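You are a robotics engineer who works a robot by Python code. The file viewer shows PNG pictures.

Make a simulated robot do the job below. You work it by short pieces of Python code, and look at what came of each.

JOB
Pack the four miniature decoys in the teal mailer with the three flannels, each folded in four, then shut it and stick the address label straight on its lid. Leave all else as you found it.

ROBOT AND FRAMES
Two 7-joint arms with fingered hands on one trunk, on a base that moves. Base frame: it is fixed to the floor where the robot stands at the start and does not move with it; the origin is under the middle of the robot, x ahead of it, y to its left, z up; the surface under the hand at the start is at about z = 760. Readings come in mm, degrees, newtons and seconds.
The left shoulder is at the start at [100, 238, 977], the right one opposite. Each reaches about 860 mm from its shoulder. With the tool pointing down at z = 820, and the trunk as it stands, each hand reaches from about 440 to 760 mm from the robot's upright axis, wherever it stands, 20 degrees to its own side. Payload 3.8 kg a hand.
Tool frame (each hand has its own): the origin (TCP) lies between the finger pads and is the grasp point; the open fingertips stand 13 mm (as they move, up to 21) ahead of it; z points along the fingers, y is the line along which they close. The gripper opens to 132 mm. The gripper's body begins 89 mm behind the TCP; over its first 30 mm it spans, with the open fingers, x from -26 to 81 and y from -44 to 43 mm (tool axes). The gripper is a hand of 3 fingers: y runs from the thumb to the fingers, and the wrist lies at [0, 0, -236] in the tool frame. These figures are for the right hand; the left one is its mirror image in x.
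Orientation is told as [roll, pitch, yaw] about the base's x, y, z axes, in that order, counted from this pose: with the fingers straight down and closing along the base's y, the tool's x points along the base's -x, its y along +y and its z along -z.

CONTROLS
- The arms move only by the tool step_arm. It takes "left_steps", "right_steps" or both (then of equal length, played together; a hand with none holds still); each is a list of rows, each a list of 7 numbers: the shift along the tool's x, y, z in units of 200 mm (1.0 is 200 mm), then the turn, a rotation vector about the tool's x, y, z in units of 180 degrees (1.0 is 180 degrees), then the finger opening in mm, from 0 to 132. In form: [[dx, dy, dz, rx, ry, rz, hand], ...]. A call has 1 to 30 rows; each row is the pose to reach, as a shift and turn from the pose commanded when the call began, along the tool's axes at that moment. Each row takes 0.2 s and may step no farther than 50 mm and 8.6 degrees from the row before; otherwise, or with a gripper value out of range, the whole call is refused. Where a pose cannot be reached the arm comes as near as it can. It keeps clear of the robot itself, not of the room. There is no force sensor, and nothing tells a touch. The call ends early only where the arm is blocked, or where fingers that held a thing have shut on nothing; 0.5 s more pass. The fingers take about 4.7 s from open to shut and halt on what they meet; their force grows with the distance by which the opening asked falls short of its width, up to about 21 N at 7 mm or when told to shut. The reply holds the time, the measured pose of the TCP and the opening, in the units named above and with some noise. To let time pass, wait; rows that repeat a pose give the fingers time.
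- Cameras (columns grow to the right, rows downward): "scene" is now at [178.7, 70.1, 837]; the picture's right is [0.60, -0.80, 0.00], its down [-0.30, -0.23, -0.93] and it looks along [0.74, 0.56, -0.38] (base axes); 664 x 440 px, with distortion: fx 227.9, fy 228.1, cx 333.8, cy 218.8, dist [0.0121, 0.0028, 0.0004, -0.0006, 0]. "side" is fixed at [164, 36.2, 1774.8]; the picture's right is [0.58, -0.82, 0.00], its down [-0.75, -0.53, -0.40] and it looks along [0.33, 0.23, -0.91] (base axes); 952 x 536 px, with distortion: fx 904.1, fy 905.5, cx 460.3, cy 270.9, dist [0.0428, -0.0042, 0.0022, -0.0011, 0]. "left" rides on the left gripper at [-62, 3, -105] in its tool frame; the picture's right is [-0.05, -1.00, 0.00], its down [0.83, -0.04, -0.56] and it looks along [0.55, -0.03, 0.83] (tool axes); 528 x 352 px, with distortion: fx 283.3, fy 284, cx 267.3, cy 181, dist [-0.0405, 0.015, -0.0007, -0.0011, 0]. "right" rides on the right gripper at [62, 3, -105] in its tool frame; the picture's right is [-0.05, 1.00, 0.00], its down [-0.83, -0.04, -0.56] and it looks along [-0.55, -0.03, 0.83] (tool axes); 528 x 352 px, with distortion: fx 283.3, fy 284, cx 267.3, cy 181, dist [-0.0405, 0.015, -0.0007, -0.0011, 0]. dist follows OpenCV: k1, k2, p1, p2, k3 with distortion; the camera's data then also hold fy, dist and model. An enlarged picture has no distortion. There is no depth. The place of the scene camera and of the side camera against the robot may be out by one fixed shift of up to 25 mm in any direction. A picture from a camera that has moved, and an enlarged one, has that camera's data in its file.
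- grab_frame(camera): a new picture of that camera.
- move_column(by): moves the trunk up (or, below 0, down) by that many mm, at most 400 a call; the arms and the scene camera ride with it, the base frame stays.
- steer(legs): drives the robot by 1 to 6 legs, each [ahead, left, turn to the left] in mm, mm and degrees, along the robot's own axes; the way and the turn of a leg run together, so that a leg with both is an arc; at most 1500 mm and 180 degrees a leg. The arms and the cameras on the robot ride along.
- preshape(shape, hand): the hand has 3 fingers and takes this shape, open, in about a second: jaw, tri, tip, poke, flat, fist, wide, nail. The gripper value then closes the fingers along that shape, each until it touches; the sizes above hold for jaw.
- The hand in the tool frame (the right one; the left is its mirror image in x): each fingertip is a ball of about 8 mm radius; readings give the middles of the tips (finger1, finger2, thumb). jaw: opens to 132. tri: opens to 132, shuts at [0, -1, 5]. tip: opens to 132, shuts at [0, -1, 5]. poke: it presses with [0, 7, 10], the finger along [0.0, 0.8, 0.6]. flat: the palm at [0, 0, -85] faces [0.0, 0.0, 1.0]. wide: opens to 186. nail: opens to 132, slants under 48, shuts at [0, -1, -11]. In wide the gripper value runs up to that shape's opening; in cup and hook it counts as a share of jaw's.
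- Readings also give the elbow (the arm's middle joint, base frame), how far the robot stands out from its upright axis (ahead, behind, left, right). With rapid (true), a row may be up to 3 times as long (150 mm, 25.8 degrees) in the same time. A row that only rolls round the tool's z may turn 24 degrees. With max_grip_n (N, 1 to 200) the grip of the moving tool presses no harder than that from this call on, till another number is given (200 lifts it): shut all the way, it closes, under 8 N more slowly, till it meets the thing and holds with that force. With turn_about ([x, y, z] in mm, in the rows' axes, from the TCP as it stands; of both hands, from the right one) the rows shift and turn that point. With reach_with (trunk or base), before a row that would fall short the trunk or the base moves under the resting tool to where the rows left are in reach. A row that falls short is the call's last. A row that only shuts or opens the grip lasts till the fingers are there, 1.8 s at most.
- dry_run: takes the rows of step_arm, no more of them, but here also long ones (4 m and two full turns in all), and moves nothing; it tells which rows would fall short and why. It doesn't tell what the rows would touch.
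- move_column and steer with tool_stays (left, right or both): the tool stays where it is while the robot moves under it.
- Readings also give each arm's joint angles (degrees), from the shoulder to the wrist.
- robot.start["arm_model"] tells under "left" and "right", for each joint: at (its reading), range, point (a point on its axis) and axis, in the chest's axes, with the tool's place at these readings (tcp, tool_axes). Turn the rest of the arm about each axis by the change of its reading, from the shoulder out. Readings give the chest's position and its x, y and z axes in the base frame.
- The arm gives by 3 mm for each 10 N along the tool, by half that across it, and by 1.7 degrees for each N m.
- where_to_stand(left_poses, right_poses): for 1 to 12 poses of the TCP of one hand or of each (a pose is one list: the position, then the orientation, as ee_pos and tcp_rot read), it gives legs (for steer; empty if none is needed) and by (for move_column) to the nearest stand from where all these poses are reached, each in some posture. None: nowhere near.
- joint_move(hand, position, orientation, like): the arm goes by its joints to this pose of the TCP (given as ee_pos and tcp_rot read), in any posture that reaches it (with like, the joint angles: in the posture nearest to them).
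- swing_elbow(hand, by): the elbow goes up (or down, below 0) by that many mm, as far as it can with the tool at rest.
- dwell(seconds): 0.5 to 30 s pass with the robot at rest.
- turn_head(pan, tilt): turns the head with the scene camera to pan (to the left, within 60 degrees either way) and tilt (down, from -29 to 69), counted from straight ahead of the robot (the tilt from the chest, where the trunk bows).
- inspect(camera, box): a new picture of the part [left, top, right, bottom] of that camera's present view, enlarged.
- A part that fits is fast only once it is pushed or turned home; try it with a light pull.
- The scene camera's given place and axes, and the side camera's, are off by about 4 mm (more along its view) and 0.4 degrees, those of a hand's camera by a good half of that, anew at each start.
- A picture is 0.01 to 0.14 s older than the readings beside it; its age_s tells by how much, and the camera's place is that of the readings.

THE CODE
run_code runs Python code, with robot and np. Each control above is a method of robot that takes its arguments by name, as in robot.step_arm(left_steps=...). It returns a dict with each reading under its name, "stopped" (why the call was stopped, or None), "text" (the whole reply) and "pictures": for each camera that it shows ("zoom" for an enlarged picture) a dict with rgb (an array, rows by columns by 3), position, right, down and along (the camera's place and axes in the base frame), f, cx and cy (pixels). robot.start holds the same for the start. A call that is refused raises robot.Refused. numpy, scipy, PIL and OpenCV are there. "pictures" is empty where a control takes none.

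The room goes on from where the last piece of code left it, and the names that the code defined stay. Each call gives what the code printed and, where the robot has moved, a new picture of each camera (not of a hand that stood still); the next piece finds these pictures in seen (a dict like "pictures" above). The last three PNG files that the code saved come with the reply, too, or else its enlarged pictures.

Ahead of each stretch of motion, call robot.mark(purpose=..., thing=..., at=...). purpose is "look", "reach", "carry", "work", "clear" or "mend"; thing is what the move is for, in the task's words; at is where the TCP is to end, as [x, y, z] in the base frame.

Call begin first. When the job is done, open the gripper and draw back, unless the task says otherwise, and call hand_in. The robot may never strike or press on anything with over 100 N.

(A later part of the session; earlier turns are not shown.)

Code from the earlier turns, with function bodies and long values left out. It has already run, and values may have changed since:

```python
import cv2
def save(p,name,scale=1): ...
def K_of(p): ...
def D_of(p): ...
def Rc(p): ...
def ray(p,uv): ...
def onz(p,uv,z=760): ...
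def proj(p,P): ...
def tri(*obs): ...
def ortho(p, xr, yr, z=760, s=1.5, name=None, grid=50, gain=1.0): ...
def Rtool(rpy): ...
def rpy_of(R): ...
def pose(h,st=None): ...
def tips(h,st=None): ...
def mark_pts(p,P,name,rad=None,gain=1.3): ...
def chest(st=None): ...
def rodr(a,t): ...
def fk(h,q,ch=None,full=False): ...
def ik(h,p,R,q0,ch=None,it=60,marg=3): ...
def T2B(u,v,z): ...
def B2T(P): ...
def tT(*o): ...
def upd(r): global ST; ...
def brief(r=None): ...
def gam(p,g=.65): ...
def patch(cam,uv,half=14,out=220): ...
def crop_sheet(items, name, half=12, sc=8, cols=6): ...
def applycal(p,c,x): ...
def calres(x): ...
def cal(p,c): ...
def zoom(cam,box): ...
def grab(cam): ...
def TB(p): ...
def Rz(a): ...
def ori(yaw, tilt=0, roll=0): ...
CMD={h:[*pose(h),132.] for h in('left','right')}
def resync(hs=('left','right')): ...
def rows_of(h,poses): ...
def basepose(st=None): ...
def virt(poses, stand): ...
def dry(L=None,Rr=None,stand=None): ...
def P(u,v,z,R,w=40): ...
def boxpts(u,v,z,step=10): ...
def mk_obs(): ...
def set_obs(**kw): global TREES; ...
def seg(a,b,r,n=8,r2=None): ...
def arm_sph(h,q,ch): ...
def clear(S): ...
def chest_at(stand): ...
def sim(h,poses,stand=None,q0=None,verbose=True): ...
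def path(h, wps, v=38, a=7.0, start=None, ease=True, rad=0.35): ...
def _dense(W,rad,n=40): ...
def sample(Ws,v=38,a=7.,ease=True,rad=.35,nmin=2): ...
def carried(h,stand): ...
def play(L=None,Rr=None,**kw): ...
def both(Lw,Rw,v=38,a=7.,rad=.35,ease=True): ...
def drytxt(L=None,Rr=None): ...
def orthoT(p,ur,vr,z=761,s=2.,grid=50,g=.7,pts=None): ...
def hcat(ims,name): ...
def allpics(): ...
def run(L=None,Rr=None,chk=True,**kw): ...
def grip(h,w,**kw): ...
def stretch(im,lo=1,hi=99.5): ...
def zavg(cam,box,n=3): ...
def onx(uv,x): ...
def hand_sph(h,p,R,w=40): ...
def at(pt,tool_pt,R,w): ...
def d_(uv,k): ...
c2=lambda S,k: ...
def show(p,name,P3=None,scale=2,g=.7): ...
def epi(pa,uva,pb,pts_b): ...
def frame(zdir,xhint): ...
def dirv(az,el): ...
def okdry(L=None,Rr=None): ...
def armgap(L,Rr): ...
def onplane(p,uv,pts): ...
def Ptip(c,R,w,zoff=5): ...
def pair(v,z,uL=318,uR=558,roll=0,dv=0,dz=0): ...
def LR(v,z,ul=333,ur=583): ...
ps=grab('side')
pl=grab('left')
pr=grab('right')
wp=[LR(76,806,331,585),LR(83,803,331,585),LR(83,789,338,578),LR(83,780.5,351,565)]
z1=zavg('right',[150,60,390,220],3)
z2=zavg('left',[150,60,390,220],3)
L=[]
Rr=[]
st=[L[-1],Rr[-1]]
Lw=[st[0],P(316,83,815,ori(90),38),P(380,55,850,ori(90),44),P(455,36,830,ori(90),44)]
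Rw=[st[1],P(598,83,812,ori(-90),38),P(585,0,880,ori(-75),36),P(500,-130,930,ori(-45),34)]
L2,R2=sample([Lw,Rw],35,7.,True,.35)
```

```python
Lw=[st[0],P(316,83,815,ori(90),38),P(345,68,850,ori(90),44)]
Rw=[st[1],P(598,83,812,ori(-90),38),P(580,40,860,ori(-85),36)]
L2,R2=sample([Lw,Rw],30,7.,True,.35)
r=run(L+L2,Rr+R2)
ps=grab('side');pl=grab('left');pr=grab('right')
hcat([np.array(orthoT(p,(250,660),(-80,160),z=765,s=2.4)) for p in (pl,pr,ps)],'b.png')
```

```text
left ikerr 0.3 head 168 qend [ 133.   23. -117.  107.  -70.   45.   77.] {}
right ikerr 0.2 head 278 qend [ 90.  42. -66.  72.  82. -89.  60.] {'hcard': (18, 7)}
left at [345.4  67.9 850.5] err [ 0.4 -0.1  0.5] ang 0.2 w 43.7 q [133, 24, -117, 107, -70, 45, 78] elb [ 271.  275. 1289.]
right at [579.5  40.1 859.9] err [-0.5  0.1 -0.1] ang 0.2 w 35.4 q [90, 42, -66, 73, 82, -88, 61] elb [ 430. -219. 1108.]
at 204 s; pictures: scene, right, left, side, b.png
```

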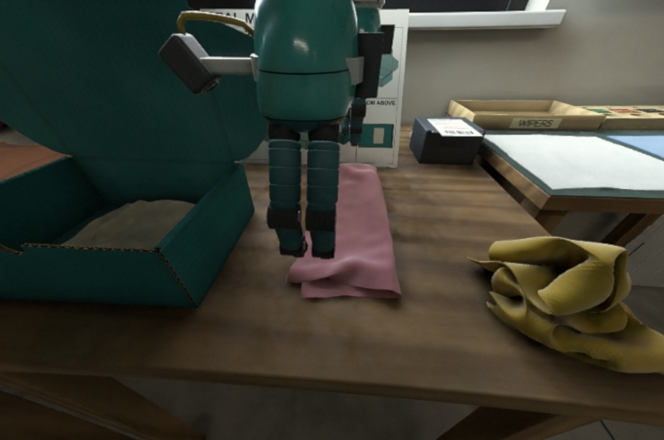

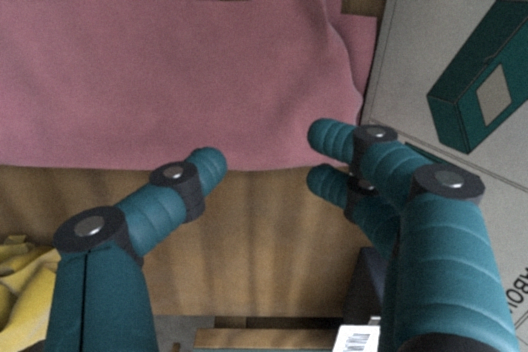

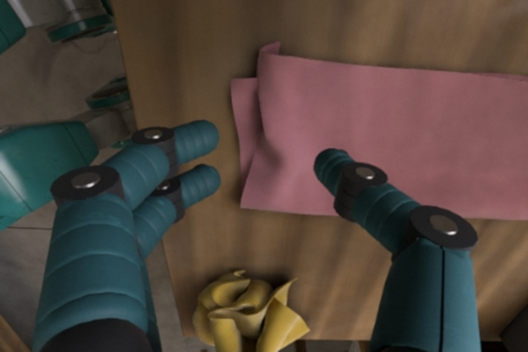

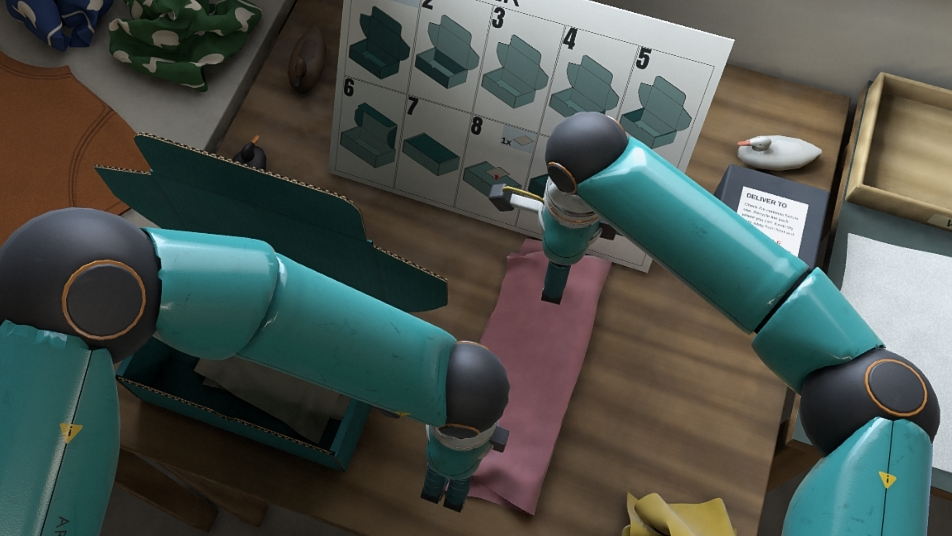

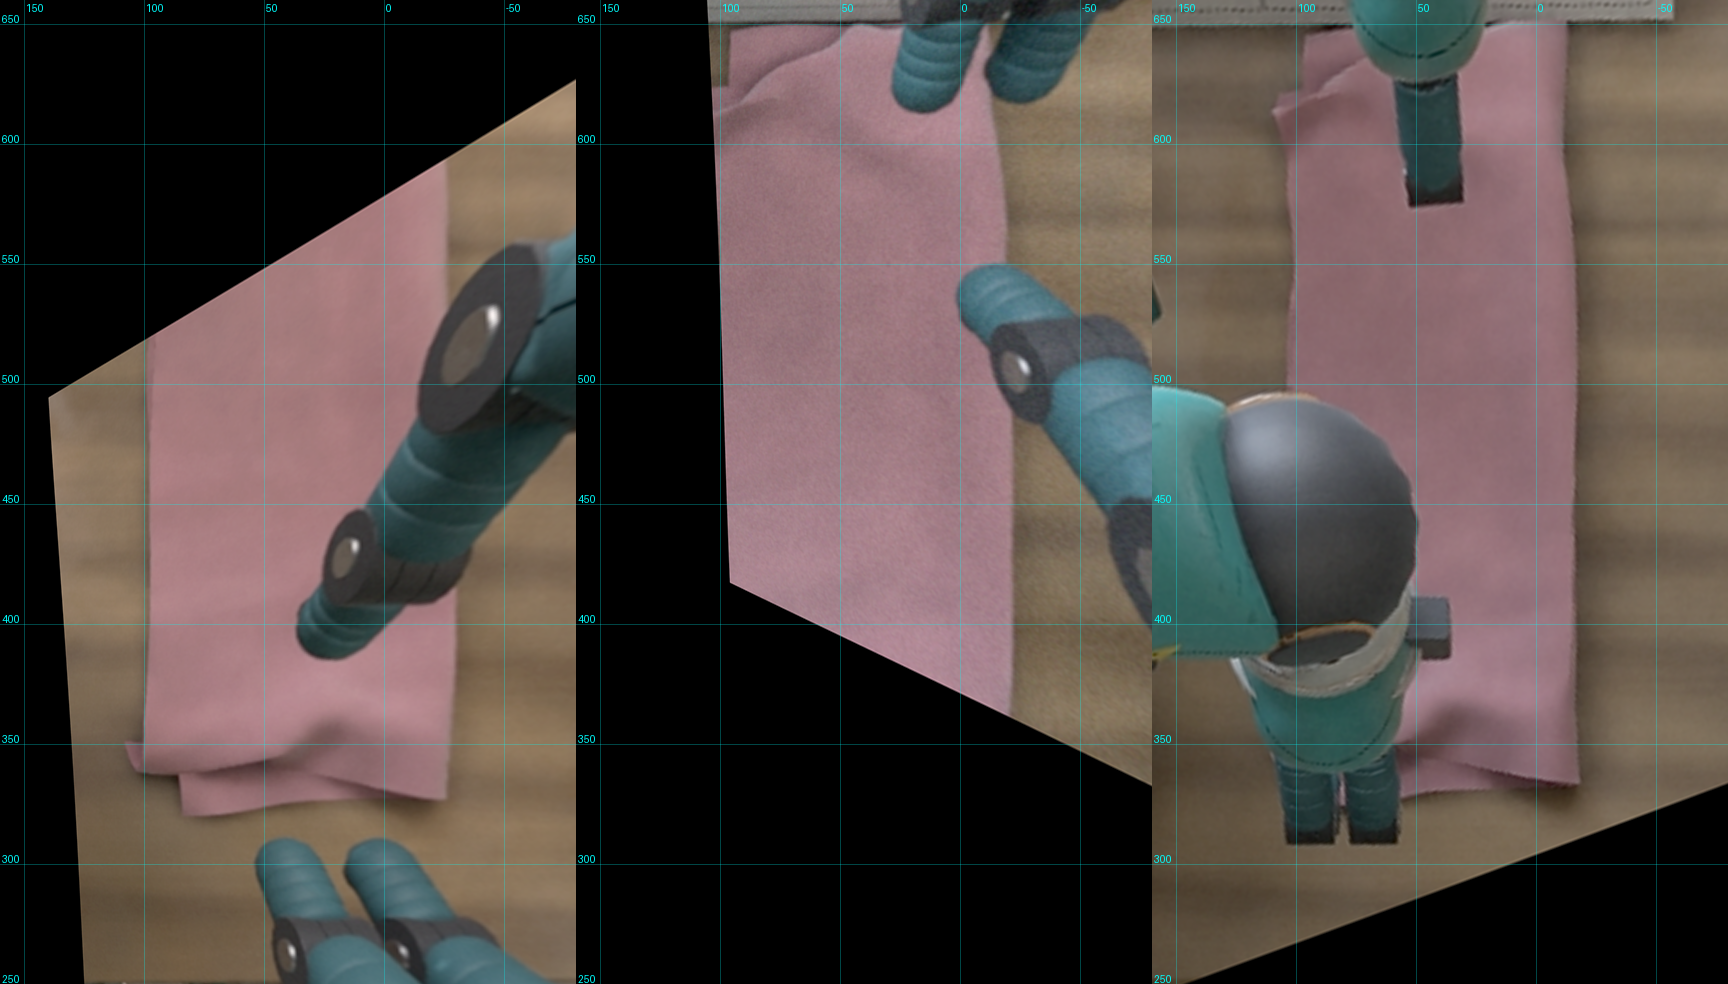

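```python
yl=zavg('left',[175,245,335,352],4)
yc=zavg('scene',[455,225,664,390],4)
yr=zavg('right',[0,220,130,352],4)
ys=zavg('side',[610,470,750,536],4)
hcat([gam(yl,.7),gam(yr,.7)],'a.png');hcat([cv2.resize(np.array(gam(yc,.6)),None,fx=2,fy=2,interpolation=cv2.INTER_CUBIC)],'b.png');hcat([gam(ys,.7)],'c.png')
for z in (yl,yc,yr,ys): print(z['rgb'].shape)
```

```text
(354, 528, 3)
(441, 664, 3)
(354, 528, 3)
(537, 952, 3)
at 204 s; pictures: a.png, b.png, c.png
```

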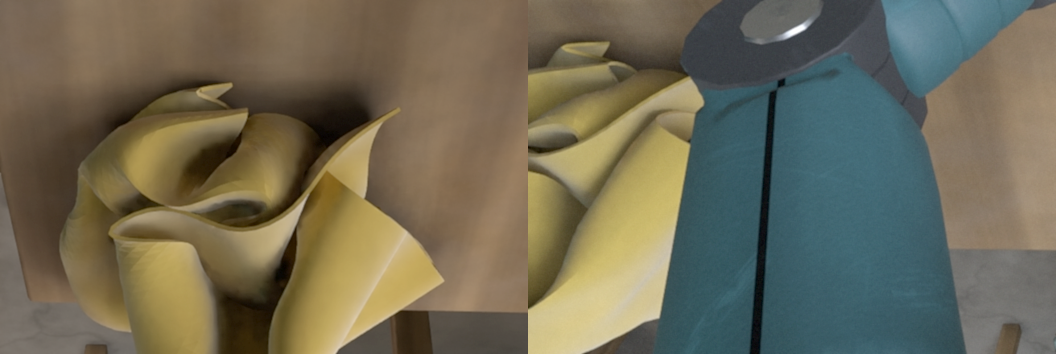

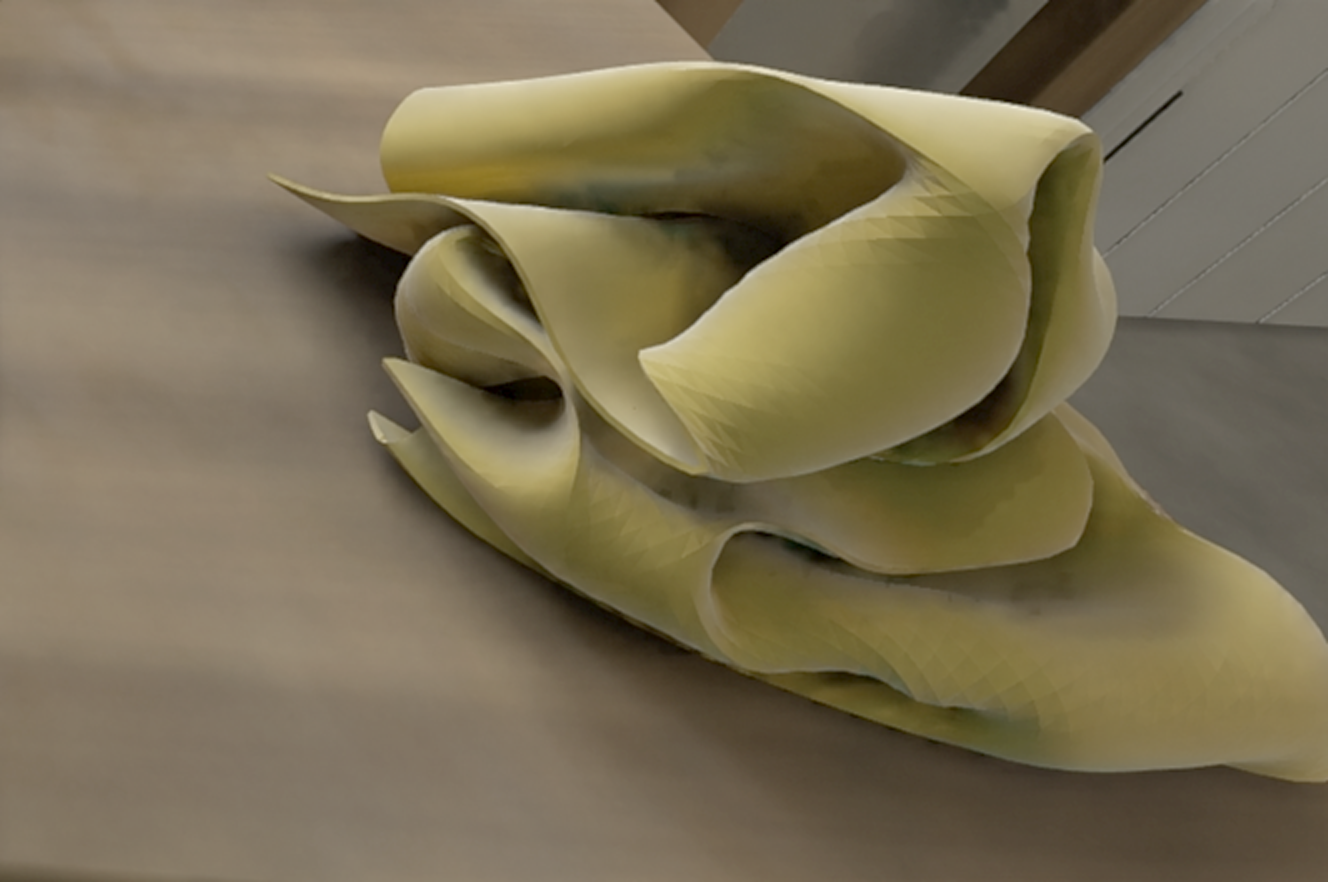

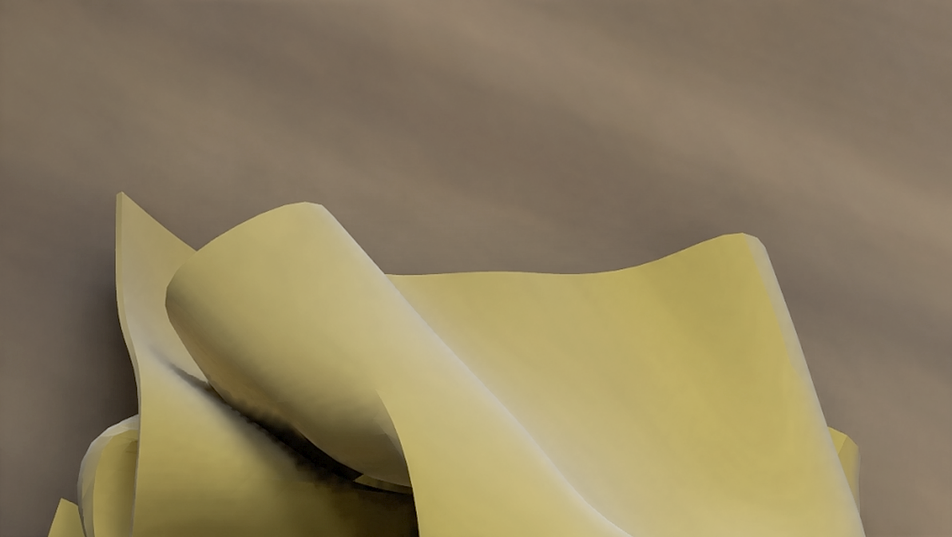

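```python
print('A',tT((yl,(399,109)),(yc,(269/2,176/2)),(ys,(120,192))),tT((yl,(399,109)),(ys,(120,192))))
print('B',tT((yl,(247,109)),(yc,(386/2,360/2)),(ys,(62,498))),tT((yl,(247,109)),(yc,(386/2,360/2))))
print('C',tT((yl,(232,84)),(yc,(370/2,411/2))), tT((yl,(232,84)),(yr,(608-528,42))))
print('roll tip',tT((yl,(327,174)),(ys,(167,300))))
print('roll top',tT((yl,(410,235)),(ys,(322,205))))
print('peak',tT((yl,(110,233)),(yc,(640/2,352/2))))
print('A upper edge',tT((yl,(328,168)),(yc,(440/2,197/2))))
print('A lower edge',tT((yl,(368,195)),(ys,(196,250))))
```

```text
A (array([ 388., -104.,  775.]), [2.7, 2.5, 2.8]) (array([ 388., -105.,  777.]), [2.3, 2.3])
B (array([ 340., -109.,  775.]), [2.2, 2.0, 2.3]) (array([ 338., -105.,  778.]), [0.8, 0.8])
C (array([ 332., -103.,  770.]), [1.2, 1.2]) (array([ 333., -117.,  756.]), [3.4, 3.4])
roll tip (array([ 368., -114.,  795.]), [4.7, 4.7])
roll top (array([ 391., -132.,  802.]), [1.7, 1.7])
peak (array([ 305., -105.,  823.]), [3.1, 3.1])
A upper edge (array([ 365., -119.,  791.]), [2.5, 2.5])
A lower edge (array([ 378., -116.,  800.]), [2.5, 2.5])
at 204 s; pictures: none, as the robot has not moved
```

```python
robot.mark(purpose='reach',thing='pink flannel (middle of the strip)',at=TB([486,34,775]).round().tolist())
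Rp=frame(dirv(105,-62),[0,0,1])
print(B2T(Rp[:,0]).round(2),B2T(Rp[:,1]).round(2),B2T(CMD['right'][1][:,0]).round(2))
Lw=[P(400,48,845,ori(88),48),P(478,34,815,ori(86),50),P(486,34,792,ori(86),50),P(486,34,775,ori(86),50)]
Rw=[P(570,-80,900,ori(-80),34),P(540,-170,935,Rp,30),P(535,-180,940,Rp,28),P(535,-180,940,Rp,28)]
L,Rr=both(Lw,Rw,v=32)
armgap(L,Rr);sim('left',L);sim('right',Rr);print(len(L))
```

```text
[-0.23  0.85  0.47] [0.97 0.26 0.  ] [-0.09  1.    0.  ]
arm gap (108, 4) pinch distance [231, 223, 218, 217, 216, 218, 222, 232, 251, 269, 275]
left ikerr 0.1 head 194 qend [ 114.    6. -113.   57.  -64.   59.   46.] {'hlid': (11, 7)}
right ikerr 0.1 head 342 qend [ 64.  88. -46.  95. 119. -76.  22.] {}
11
at 204 s; pictures: none, as the robot has not moved
```

```python
Lw=[P(400,42,840,ori(88),48),P(478,31,812,ori(86),50),P(486,32,792,ori(86),50),P(486,32,774.5,ori(86),50)]
L,Rr=both(Lw,Rw,v=32)
r=run(L,Rr)
grip('left',0)
pl=grab('left');show(pl,'a.png',scale=2)
```

```text
left ikerr 0.1 head 194 qend [ 113.    6. -113.   57.  -64.   59.   46.] {'hlid': (15, 7)}
right ikerr 0.2 head 342 qend [ 64.  88. -46.  95. 119. -76.  22.] {}
left at [486.1  32.5 776.8] err [0.1 0.5 2.3] ang 0.0 w 50.4 q [113, 6, -112, 57, -64, 59, 46] elb [ 296.  215. 1154.]
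right at [ 535.3 -180.3  940.7] err [ 0.3 -0.3  0.7] ang 0.3 w 26.6 q [63, 88, -45, 95, 118, -77, 22] elb [ 317. -457. 1159.]
left grip 2.9 [[-12.0, 9.2, 3.7], [11.8, 8.3, 5.6], [-0.4, -8.8, 3.6]] err [ 1.1 -0.2  2.3] t 210.4 None
at 210 s; pictures: scene, right, left, side, a.png
```

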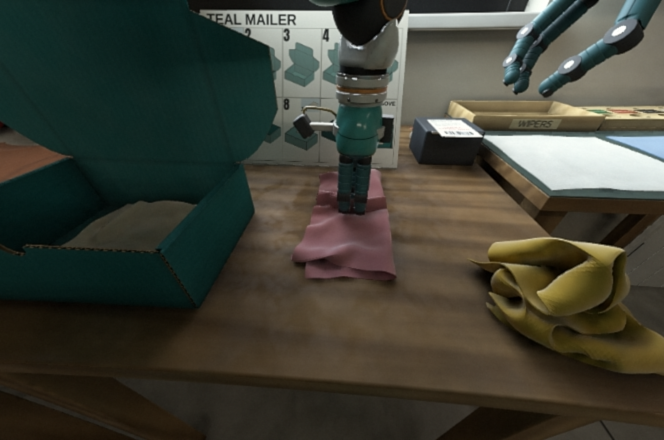

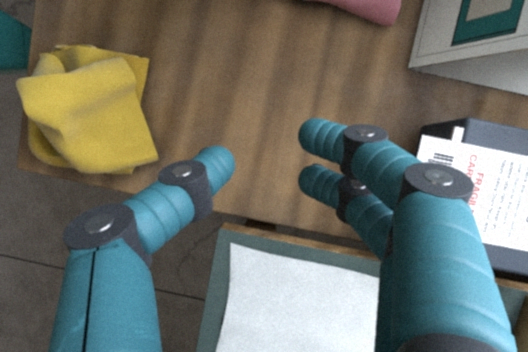

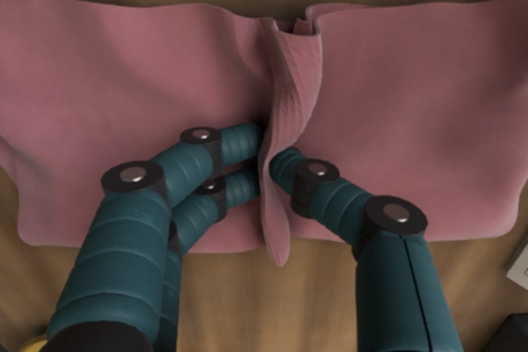

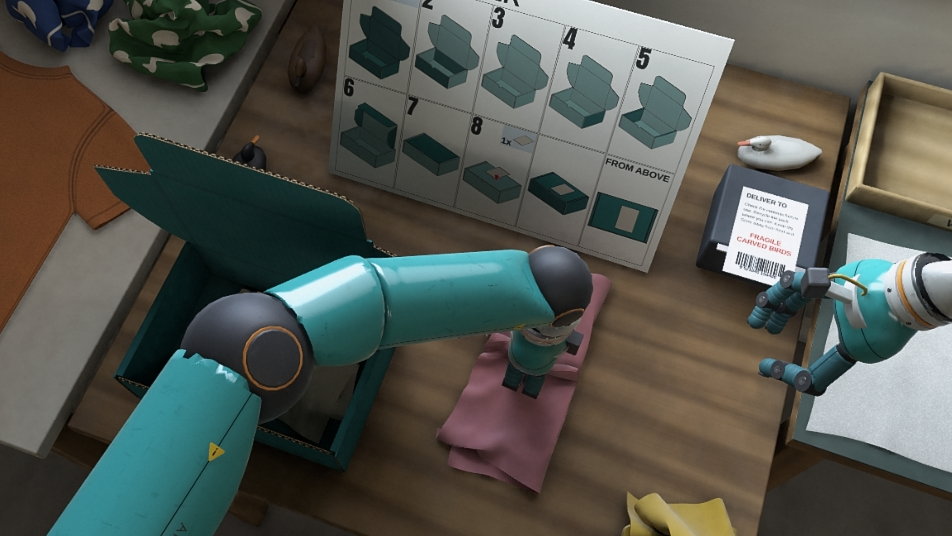

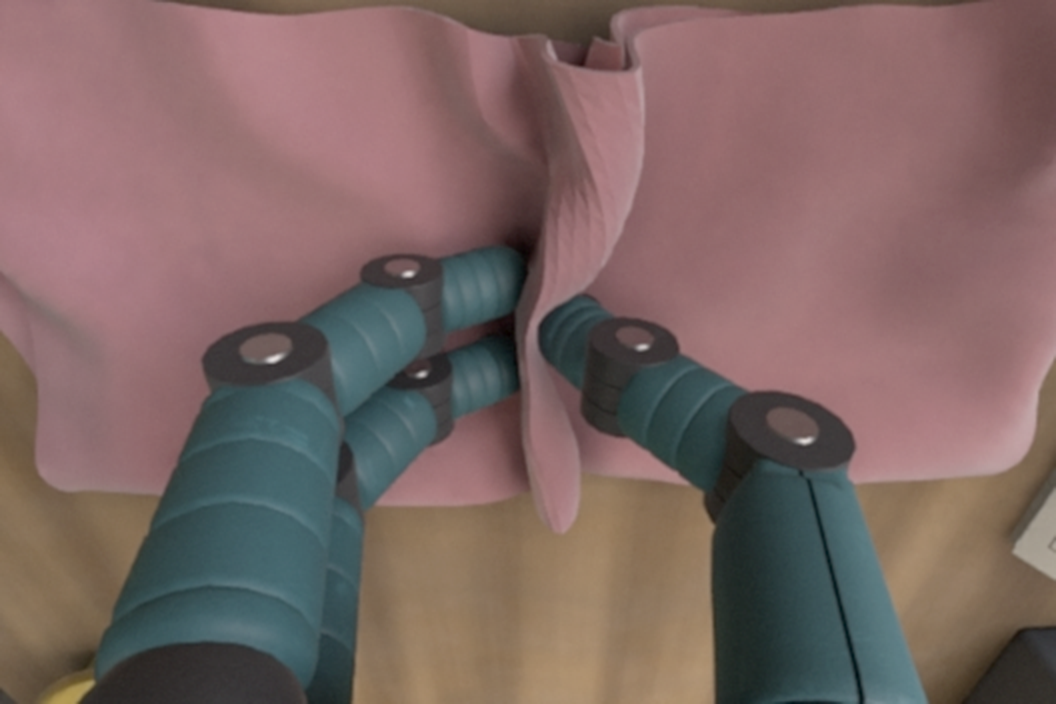

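```python
robot.mark(purpose='carry',thing='pink flannel (second fold, to the mailer)',at=TB([395,110,1000]).round().tolist())
Lw=[P(484,28,815,ori(86),0),P(450,25,900,ori(95),0),P(405,60,975,ori(135),0),P(395,110,1000,ori(172),0)]
L=path('left',Lw,v=32,a=7.5)
print(len(L));r=run(L,None)
pl=grab('left');pc=grab('scene');ps=grab('side')
show(pl,'a.png',scale=2);show(pc,'b.png',scale=2)
```

```text
16
left ikerr 0.3 head 210 qend [ 149.   33. -121.   99.  -43.   57.  132.] {'hlid': (18, 0)}
left at [ 394.5  109.5 1000.5] err [-0.5 -0.5  0.5] ang 0.1 w 2.6 q [150, 33, -122, 99, -41, 56, 130] elb [ 207.  290. 1386.]
at 214 s; pictures: scene, left, side, a.png, b.png
```

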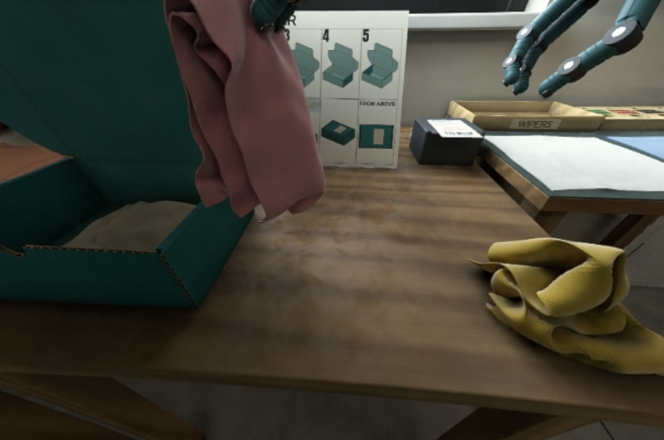

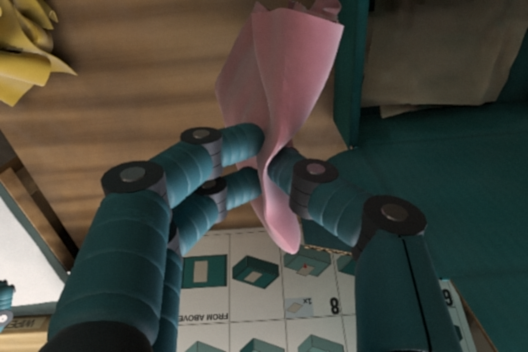

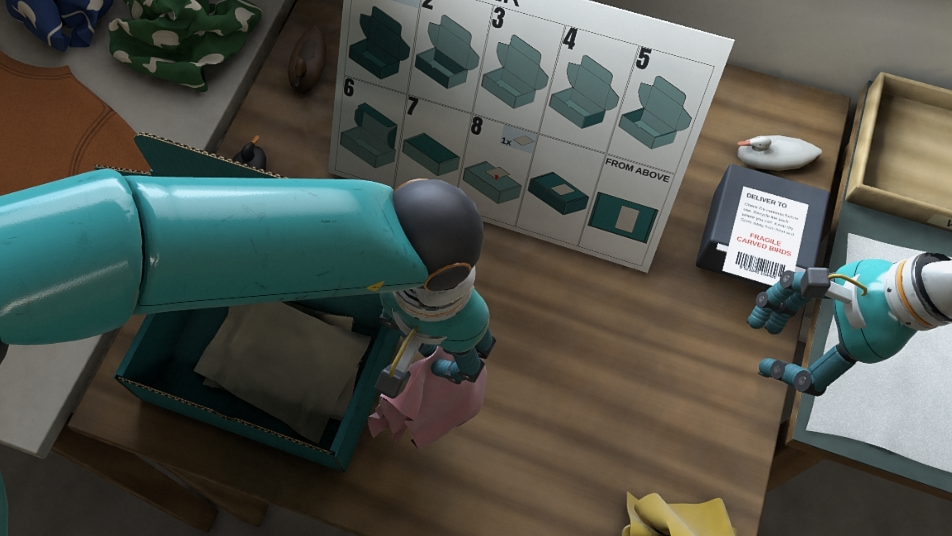

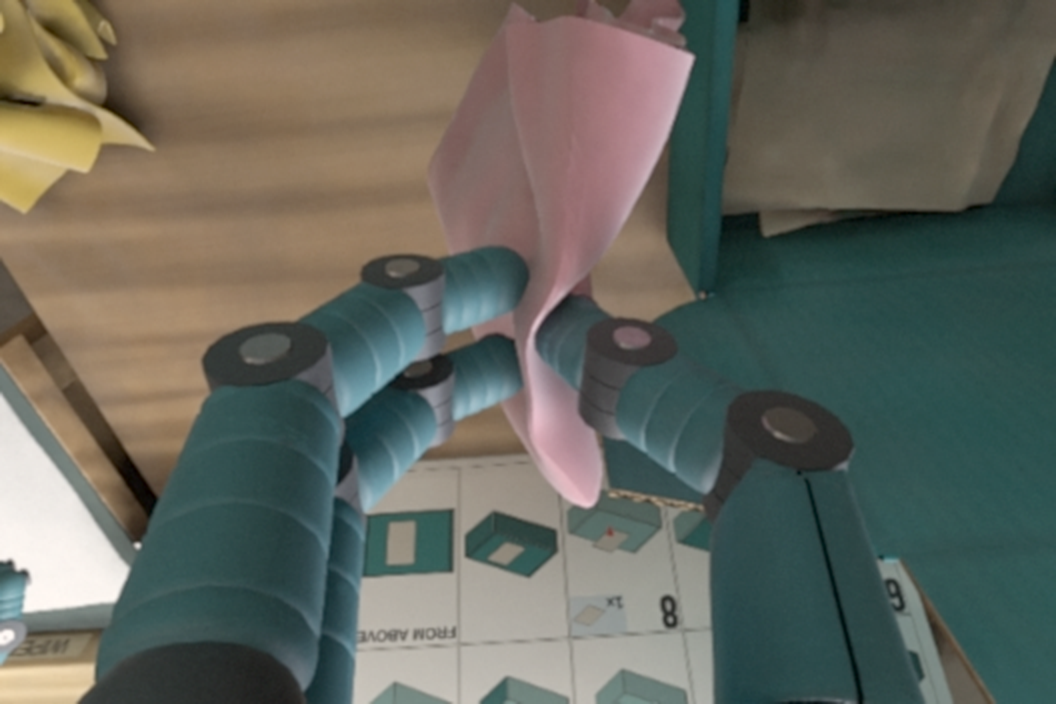

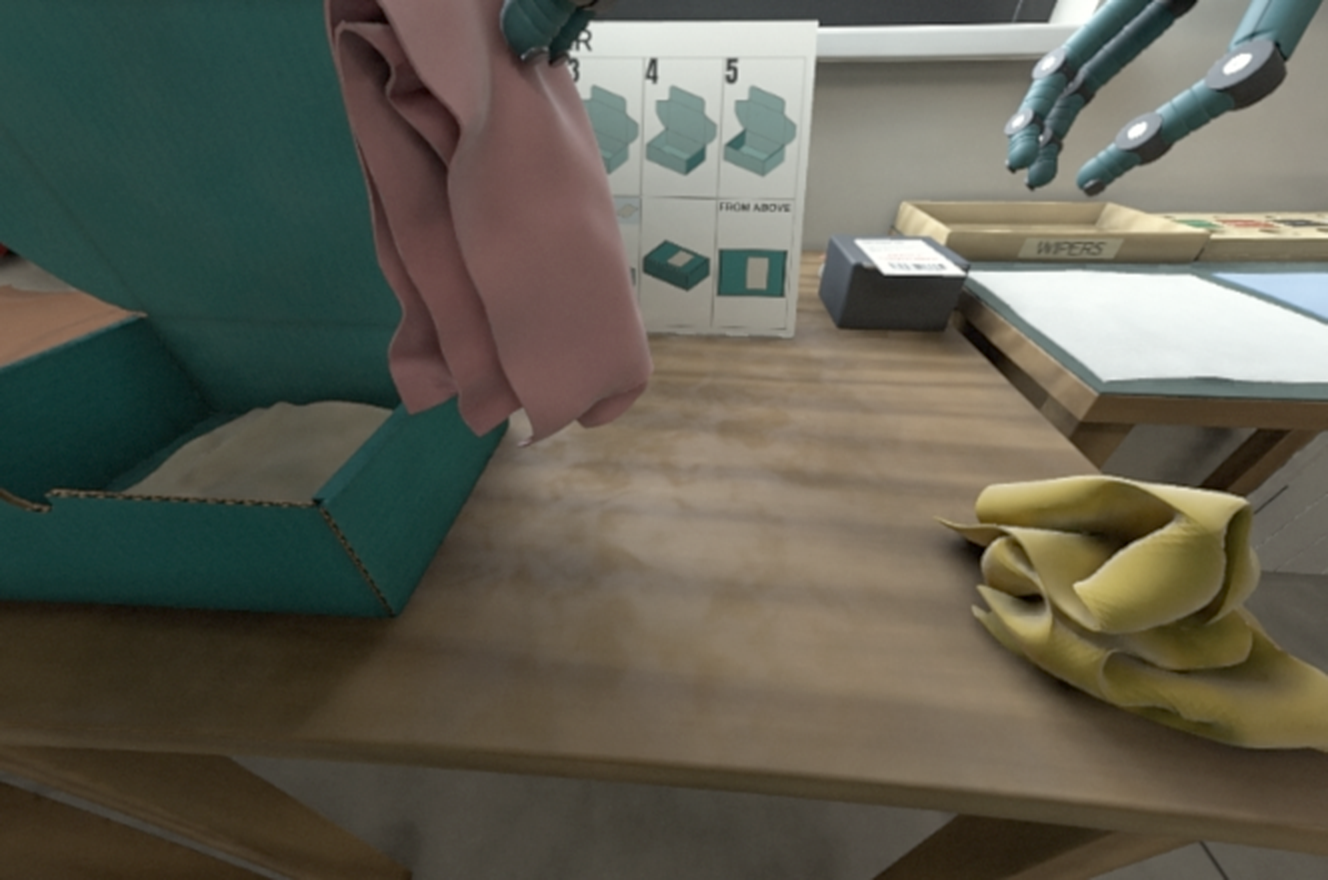

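```python
zc=zavg('scene',[120,0,360,240],4)
zs=zavg('side',[100,270,520,490],3)
zw=zavg('side',[720,115,840,185],3)
hcat([cv2.resize(np.array(gam(zc,.55)),None,fx=2,fy=2,interpolation=cv2.INTER_CUBIC)],'a.png')
hcat([gam(zs,.45)],'b.png');hcat([gam(zw,.7)],'c.png')
```

```text
at 214 s; pictures: a.png, b.png, c.png
```

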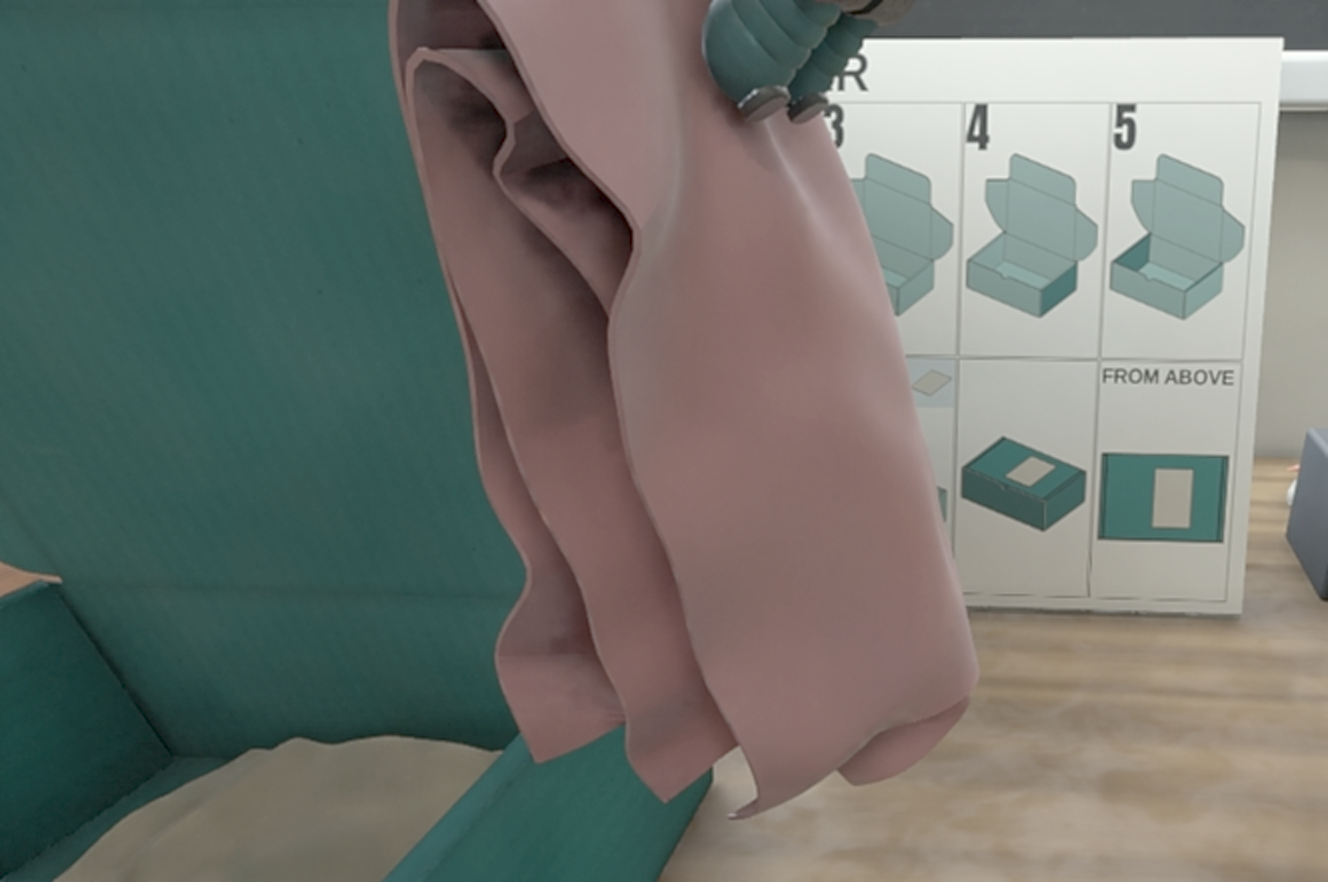

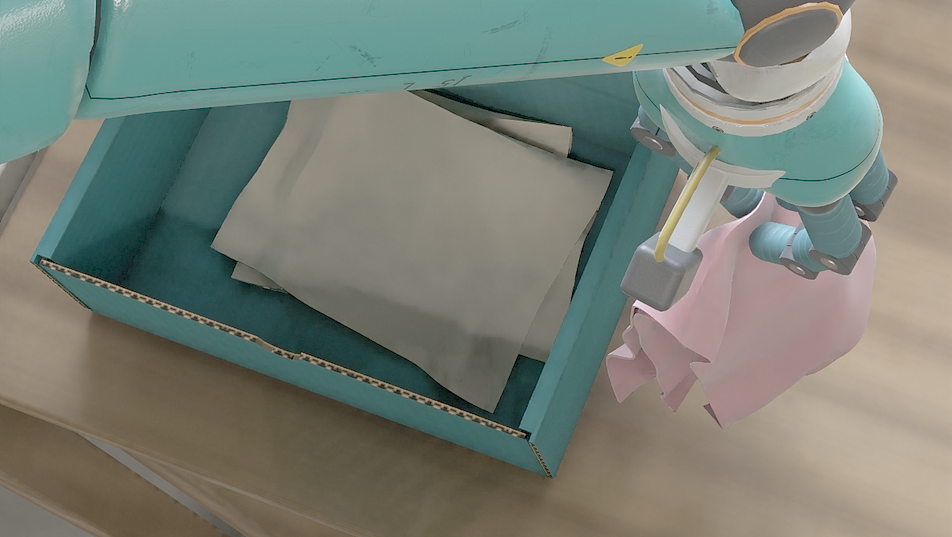

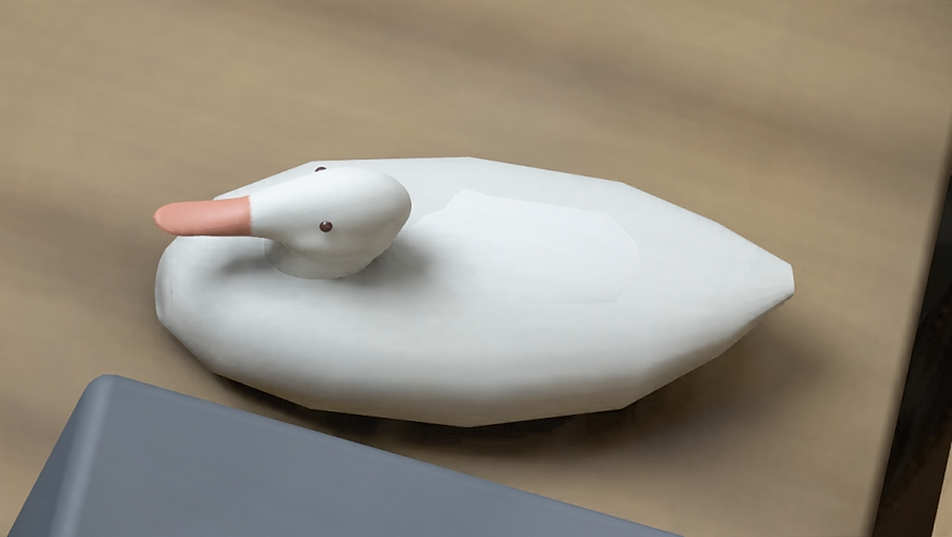

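```python
print('beige 2nd corner',tT((zs,(571,127)),(pl,(766/2,236/2))))
print('pink c1',tT((zs,(620,402)),(zc,(536/2,762/2))))
print('pink c2',tT((zs,(673,412)),(zc,(666/2,800/2))))
print('pink c3',tT((zs,(722,428)),(zc,(745/2,817/2))))
print('pink top near',tT((zs,(637,302)),(pl,(692/2,57/2))))
for z in (765,775,785,795):
    print(z,[B2T(onz(zs,uv,z)).round(0).tolist() for uv in [(211,247),(492,412),(612,172),(290,100)]], [B2T(onz(zc,uv,z)).round(0).tolist() for uv in [(300/2,737/2),(420/2,735/2),(140/2,815/2)]])
for z in (775,790,800,810): print(z,[B2T(onz(zw,uv,z)).round(0).tolist() for uv in [(155,290),(793,282),(470,157),(470,427),(330,200),(153,215)]])
```

```text
beige 2nd corner (array([481., 257., 749.]), [1.3, 1.3])
pink c1 (array([329., 157., 874.]), [0.5, 0.5])
pink c2 (array([336., 135., 859.]), [0.1, 0.1])
pink c3 (array([337., 115., 856.]), [2.3, 2.3])
pink top near (array([ 341.,  141., 1008.]), [1.4, 1.4])
765 [[352.0, 400.0, 765.0], [324.0, 232.0, 765.0], [460.0, 225.0, 765.0], [438.0, 398.0, 765.0]] [[483.0, 390.0, 765.0], [490.0, 336.0, 765.0], [425.0, 412.0, 765.0]]
775 [[350.0, 396.0, 775.0], [322.0, 230.0, 775.0], [457.0, 223.0, 775.0], [435.0, 394.0, 775.0]] [[470.0, 374.0, 775.0], [476.0, 323.0, 775.0], [414.0, 395.0, 775.0]]
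785 [[348.0, 392.0, 785.0], [321.0, 228.0, 785.0], [454.0, 220.0, 785.0], [432.0, 390.0, 785.0]] [[456.0, 358.0, 785.0], [462.0, 309.0, 785.0], [403.0, 378.0, 785.0]]
795 [[346.0, 388.0, 795.0], [319.0, 225.0, 795.0], [451.0, 218.0, 795.0], [430.0, 386.0, 795.0]] [[442.0, 342.0, 795.0], [448.0, 296.0, 795.0], [392.0, 361.0, 795.0]]
775 [[847.0, -120.0, 775.0], [885.0, -218.0, 775.0], [891.0, -163.0, 775.0], [840.0, -174.0, 775.0], [874.0, -143.0, 775.0], [861.0, -116.0, 775.0]]
790 [[837.0, -118.0, 790.0], [874.0, -215.0, 790.0], [880.0, -160.0, 790.0], [829.0, -171.0, 790.0], [864.0, -141.0, 790.0], [851.0, -114.0, 790.0]]
800 [[830.0, -116.0, 800.0], [867.0, -213.0, 800.0], [872.0, -159.0, 800.0], [823.0, -170.0, 800.0], [856.0, -139.0, 800.0], [844.0, -113.0, 800.0]]
810 [[823.0, -115.0, 810.0], [860.0, -211.0, 810.0], [865.0, -157.0, 810.0], [816.0, -168.0, 810.0], [849.0, -138.0, 810.0], [837.0, -112.0, 810.0]]
at 214 s; pictures: none, as the robot has not moved
```

```python
Lw=[P(398,135,950,ori(176),0),P(402,230,893,ori(178,0,8),0),P(402,315,843,ori(178,0,17),0),P(402,358,803,ori(178,0,16),0),P(401,378,797,ori(178,0,7),0)]
L=path('left',Lw,v=24)
print(len(L));sim('left',L)
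sim('left',[P(401,378,797,ori(178,0,7),22),P(401,381,825,ori(178,0,7),22),P(398,370,880,ori(175,0,4),22)])
print(dry(L,None)['text'][:200])
```

```text
16
left ikerr 0.2 head 218 qend [ 118.   56. -134.   91.  -52.   40.  102.] {'hbox': (2, 15), 'hlid': (21, 12), 'alid': (32, 12)}
left ikerr 0.1 head 387 qend [ 131.   59. -136.   97.  -53.   47.  105.] {'hbox': (-4, 0), 'hlid': (22, 0), 'alid': (34, 1)}
every row is in reach
left fingertips at the last pose, as now bent (base frame): [[280.0, 457.0, 794.0], [303.0, 463.0, 793.0], [288.0, 476.0, 793.0]]
at 214 s; pictures: scene, side
```

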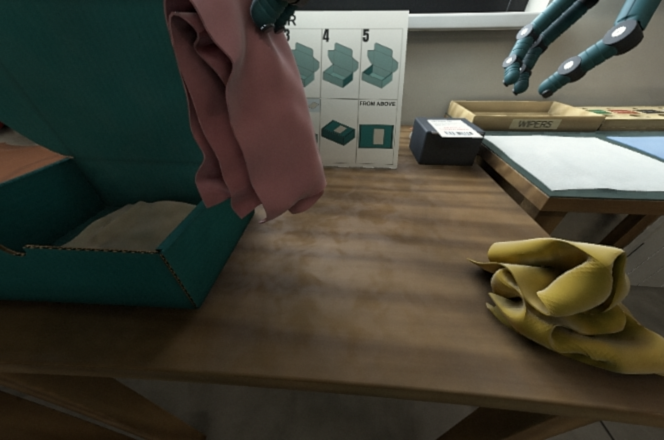

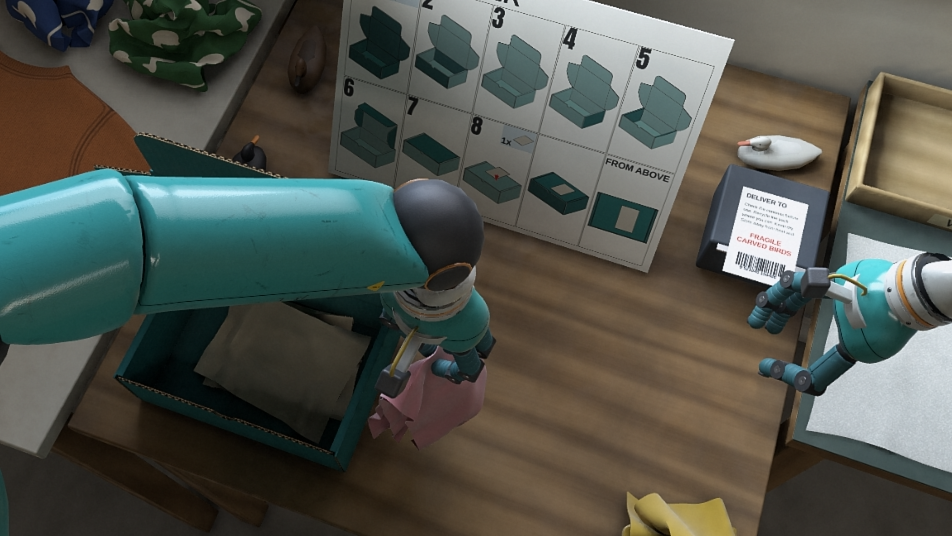

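```python
robot.mark(purpose='carry',thing='pink flannel (into the mailer)',at=TB([401,370,797]).round().tolist())
Lw=[P(398,135,950,ori(176),0),P(402,230,893,ori(178,0,8),0),P(402,312,843,ori(178,0,17),0),P(402,352,804,ori(178,0,16),0),P(401,370,797,ori(178,0,7),0)]
L=path('left',Lw,v=24)
r=run(L,None)
pl=grab('left');pc=grab('scene')
show(pl,'a.png',scale=2,g=.55);
zs=zavg('side',[100,270,520,490],3);hcat([gam(zs,.45)],'b.png')
```

```text
left ikerr 0.2 head 218 qend [ 119.   55. -135.   91.  -53.   39.  104.] {'hbox': (10, 15), 'hlid': (21, 13), 'alid': (32, 12)}
left at [401.1 370.4 797. ] err [0.1 0.4 0. ] ang 0.3 w 2.4 q [114, 58, -127, 92, -61, 44, 108] elb [ 189.  474. 1229.]
at 218 s; pictures: scene, left, side, a.png, b.png
```

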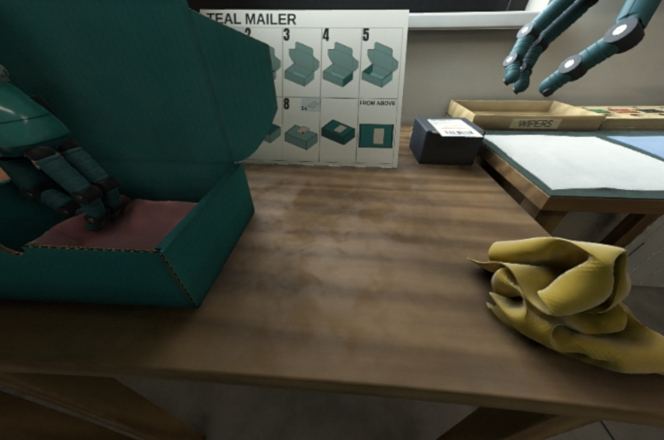

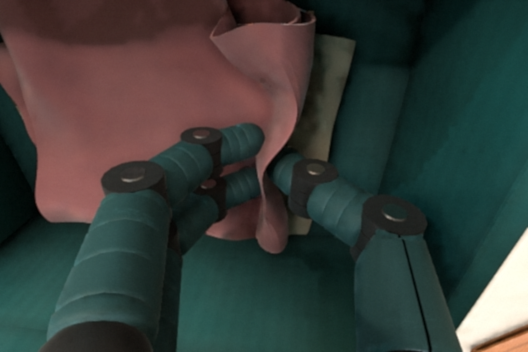

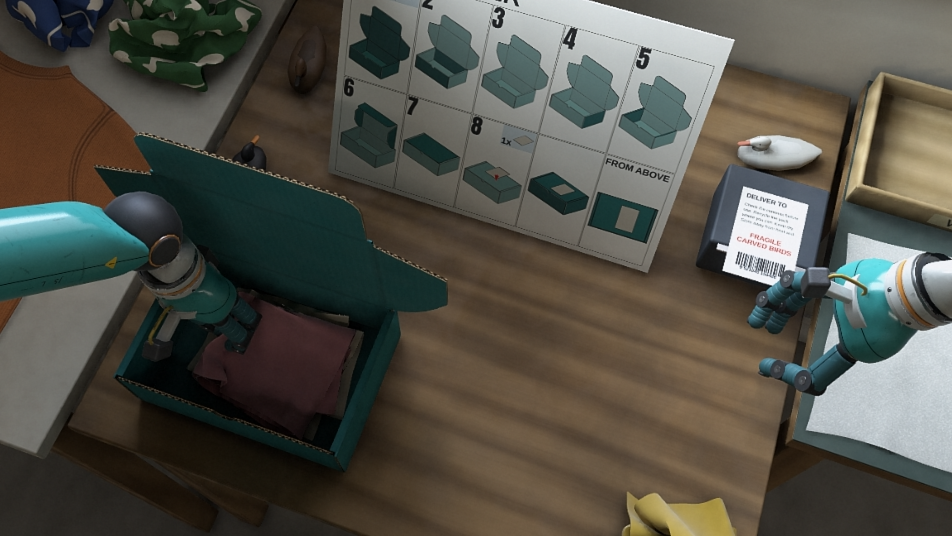

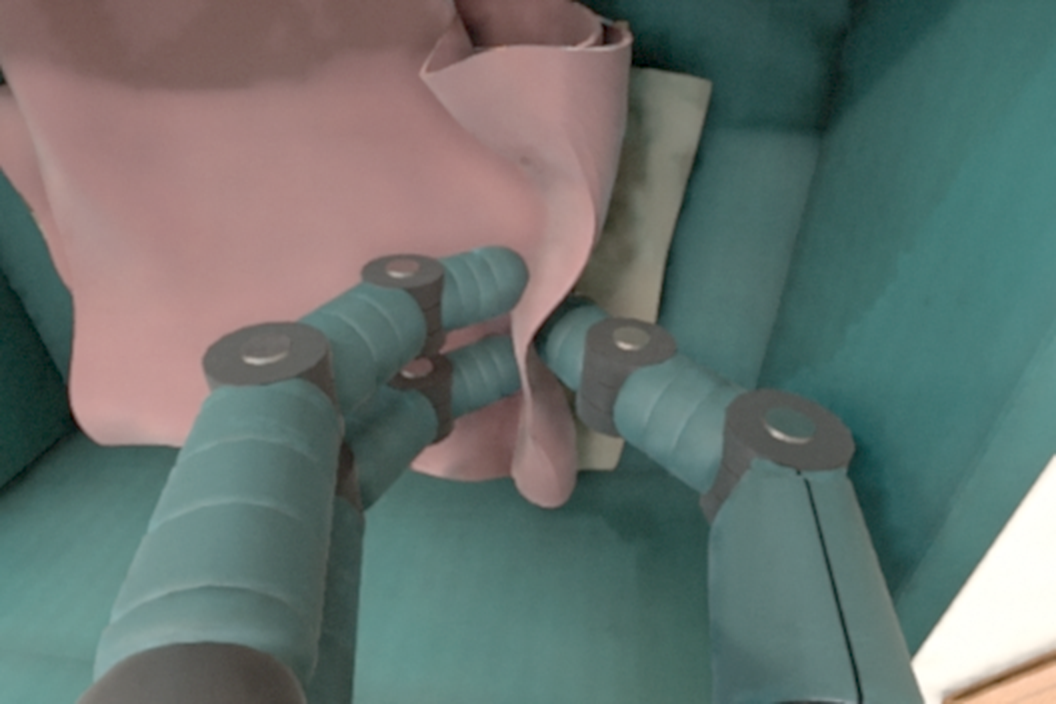

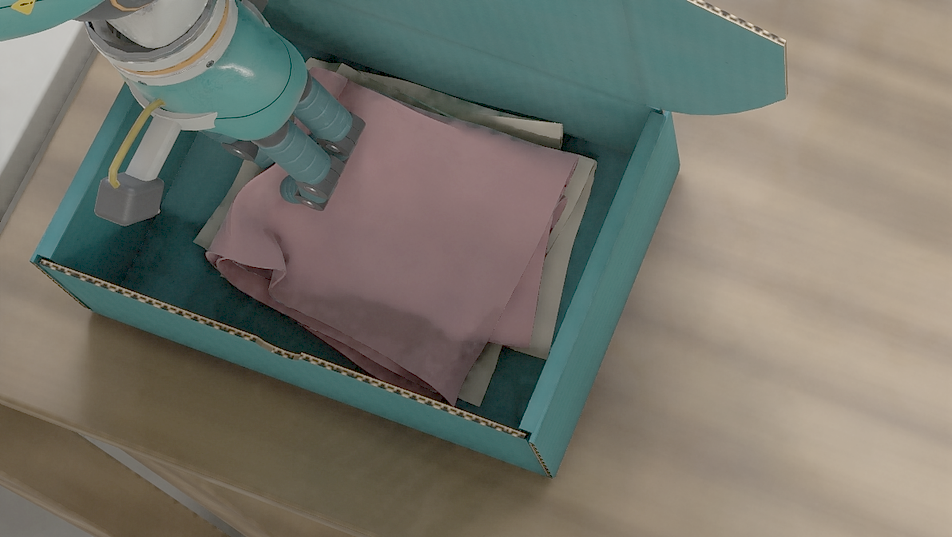

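```python
robot.mark(purpose='clear',thing='pink flannel',at=TB([400,360,885]).round().tolist())
L=path('left',[P(405,376,799,ori(178,0,2),0)],v=8)
sim('left',L+[P(405,376,799,ori(178,0,2),20)])
play(L,None)
grip('left',20)
Lw=[P(404,378,812,ori(178,0,2),20),P(400,386,826,ori(178,0,0),20),P(398,380,850,ori(178,0,0),22),P(395,345,895,ori(175),26)]
L=path('left',Lw,v=16)
r=run(L,None)
pl=grab('left');pc=grab('scene')
show(pl,'a.png',scale=2,g=.55);
zs=zavg('side',[100,270,520,490],3);hcat([gam(zs,.45)],'b.png')
```

```text
left ikerr 0.2 head 389 qend [ 117.   56. -130.   93.  -65.   44.  114.] {'hbox': (2, 3), 'hlid': (19, 3), 'alid': (31, 3)}
left at [405.4 375.8 799.1] err [ 0.4 -0.2  0.1] ang 0.3 w 2.4 q [115, 57, -126, 92, -67, 46, 115] elb [ 197.  467. 1232.]
left grip 21.1 [[-12.1, 18.1, 5.3], [12.3, 18.1, 5.3], [0.0, -19.9, 4.3]] err [0.3 0.3 0. ] t 220.2 None
left ikerr 0.3 head 357 qend [ 129.   61. -126.  102.  -66.   55.  119.] {'hbox': (2, 0), 'hlid': (19, 0), 'alid': (31, 0)}
left at [395.2 345.1 895.4] err [0.2 0.1 0.4] ang 0.3 w 25.6 q [127, 62, -123, 102, -68, 56, 120] elb [ 170.  466. 1289.]
at 222 s; pictures: scene, left, side, a.png, b.png
```

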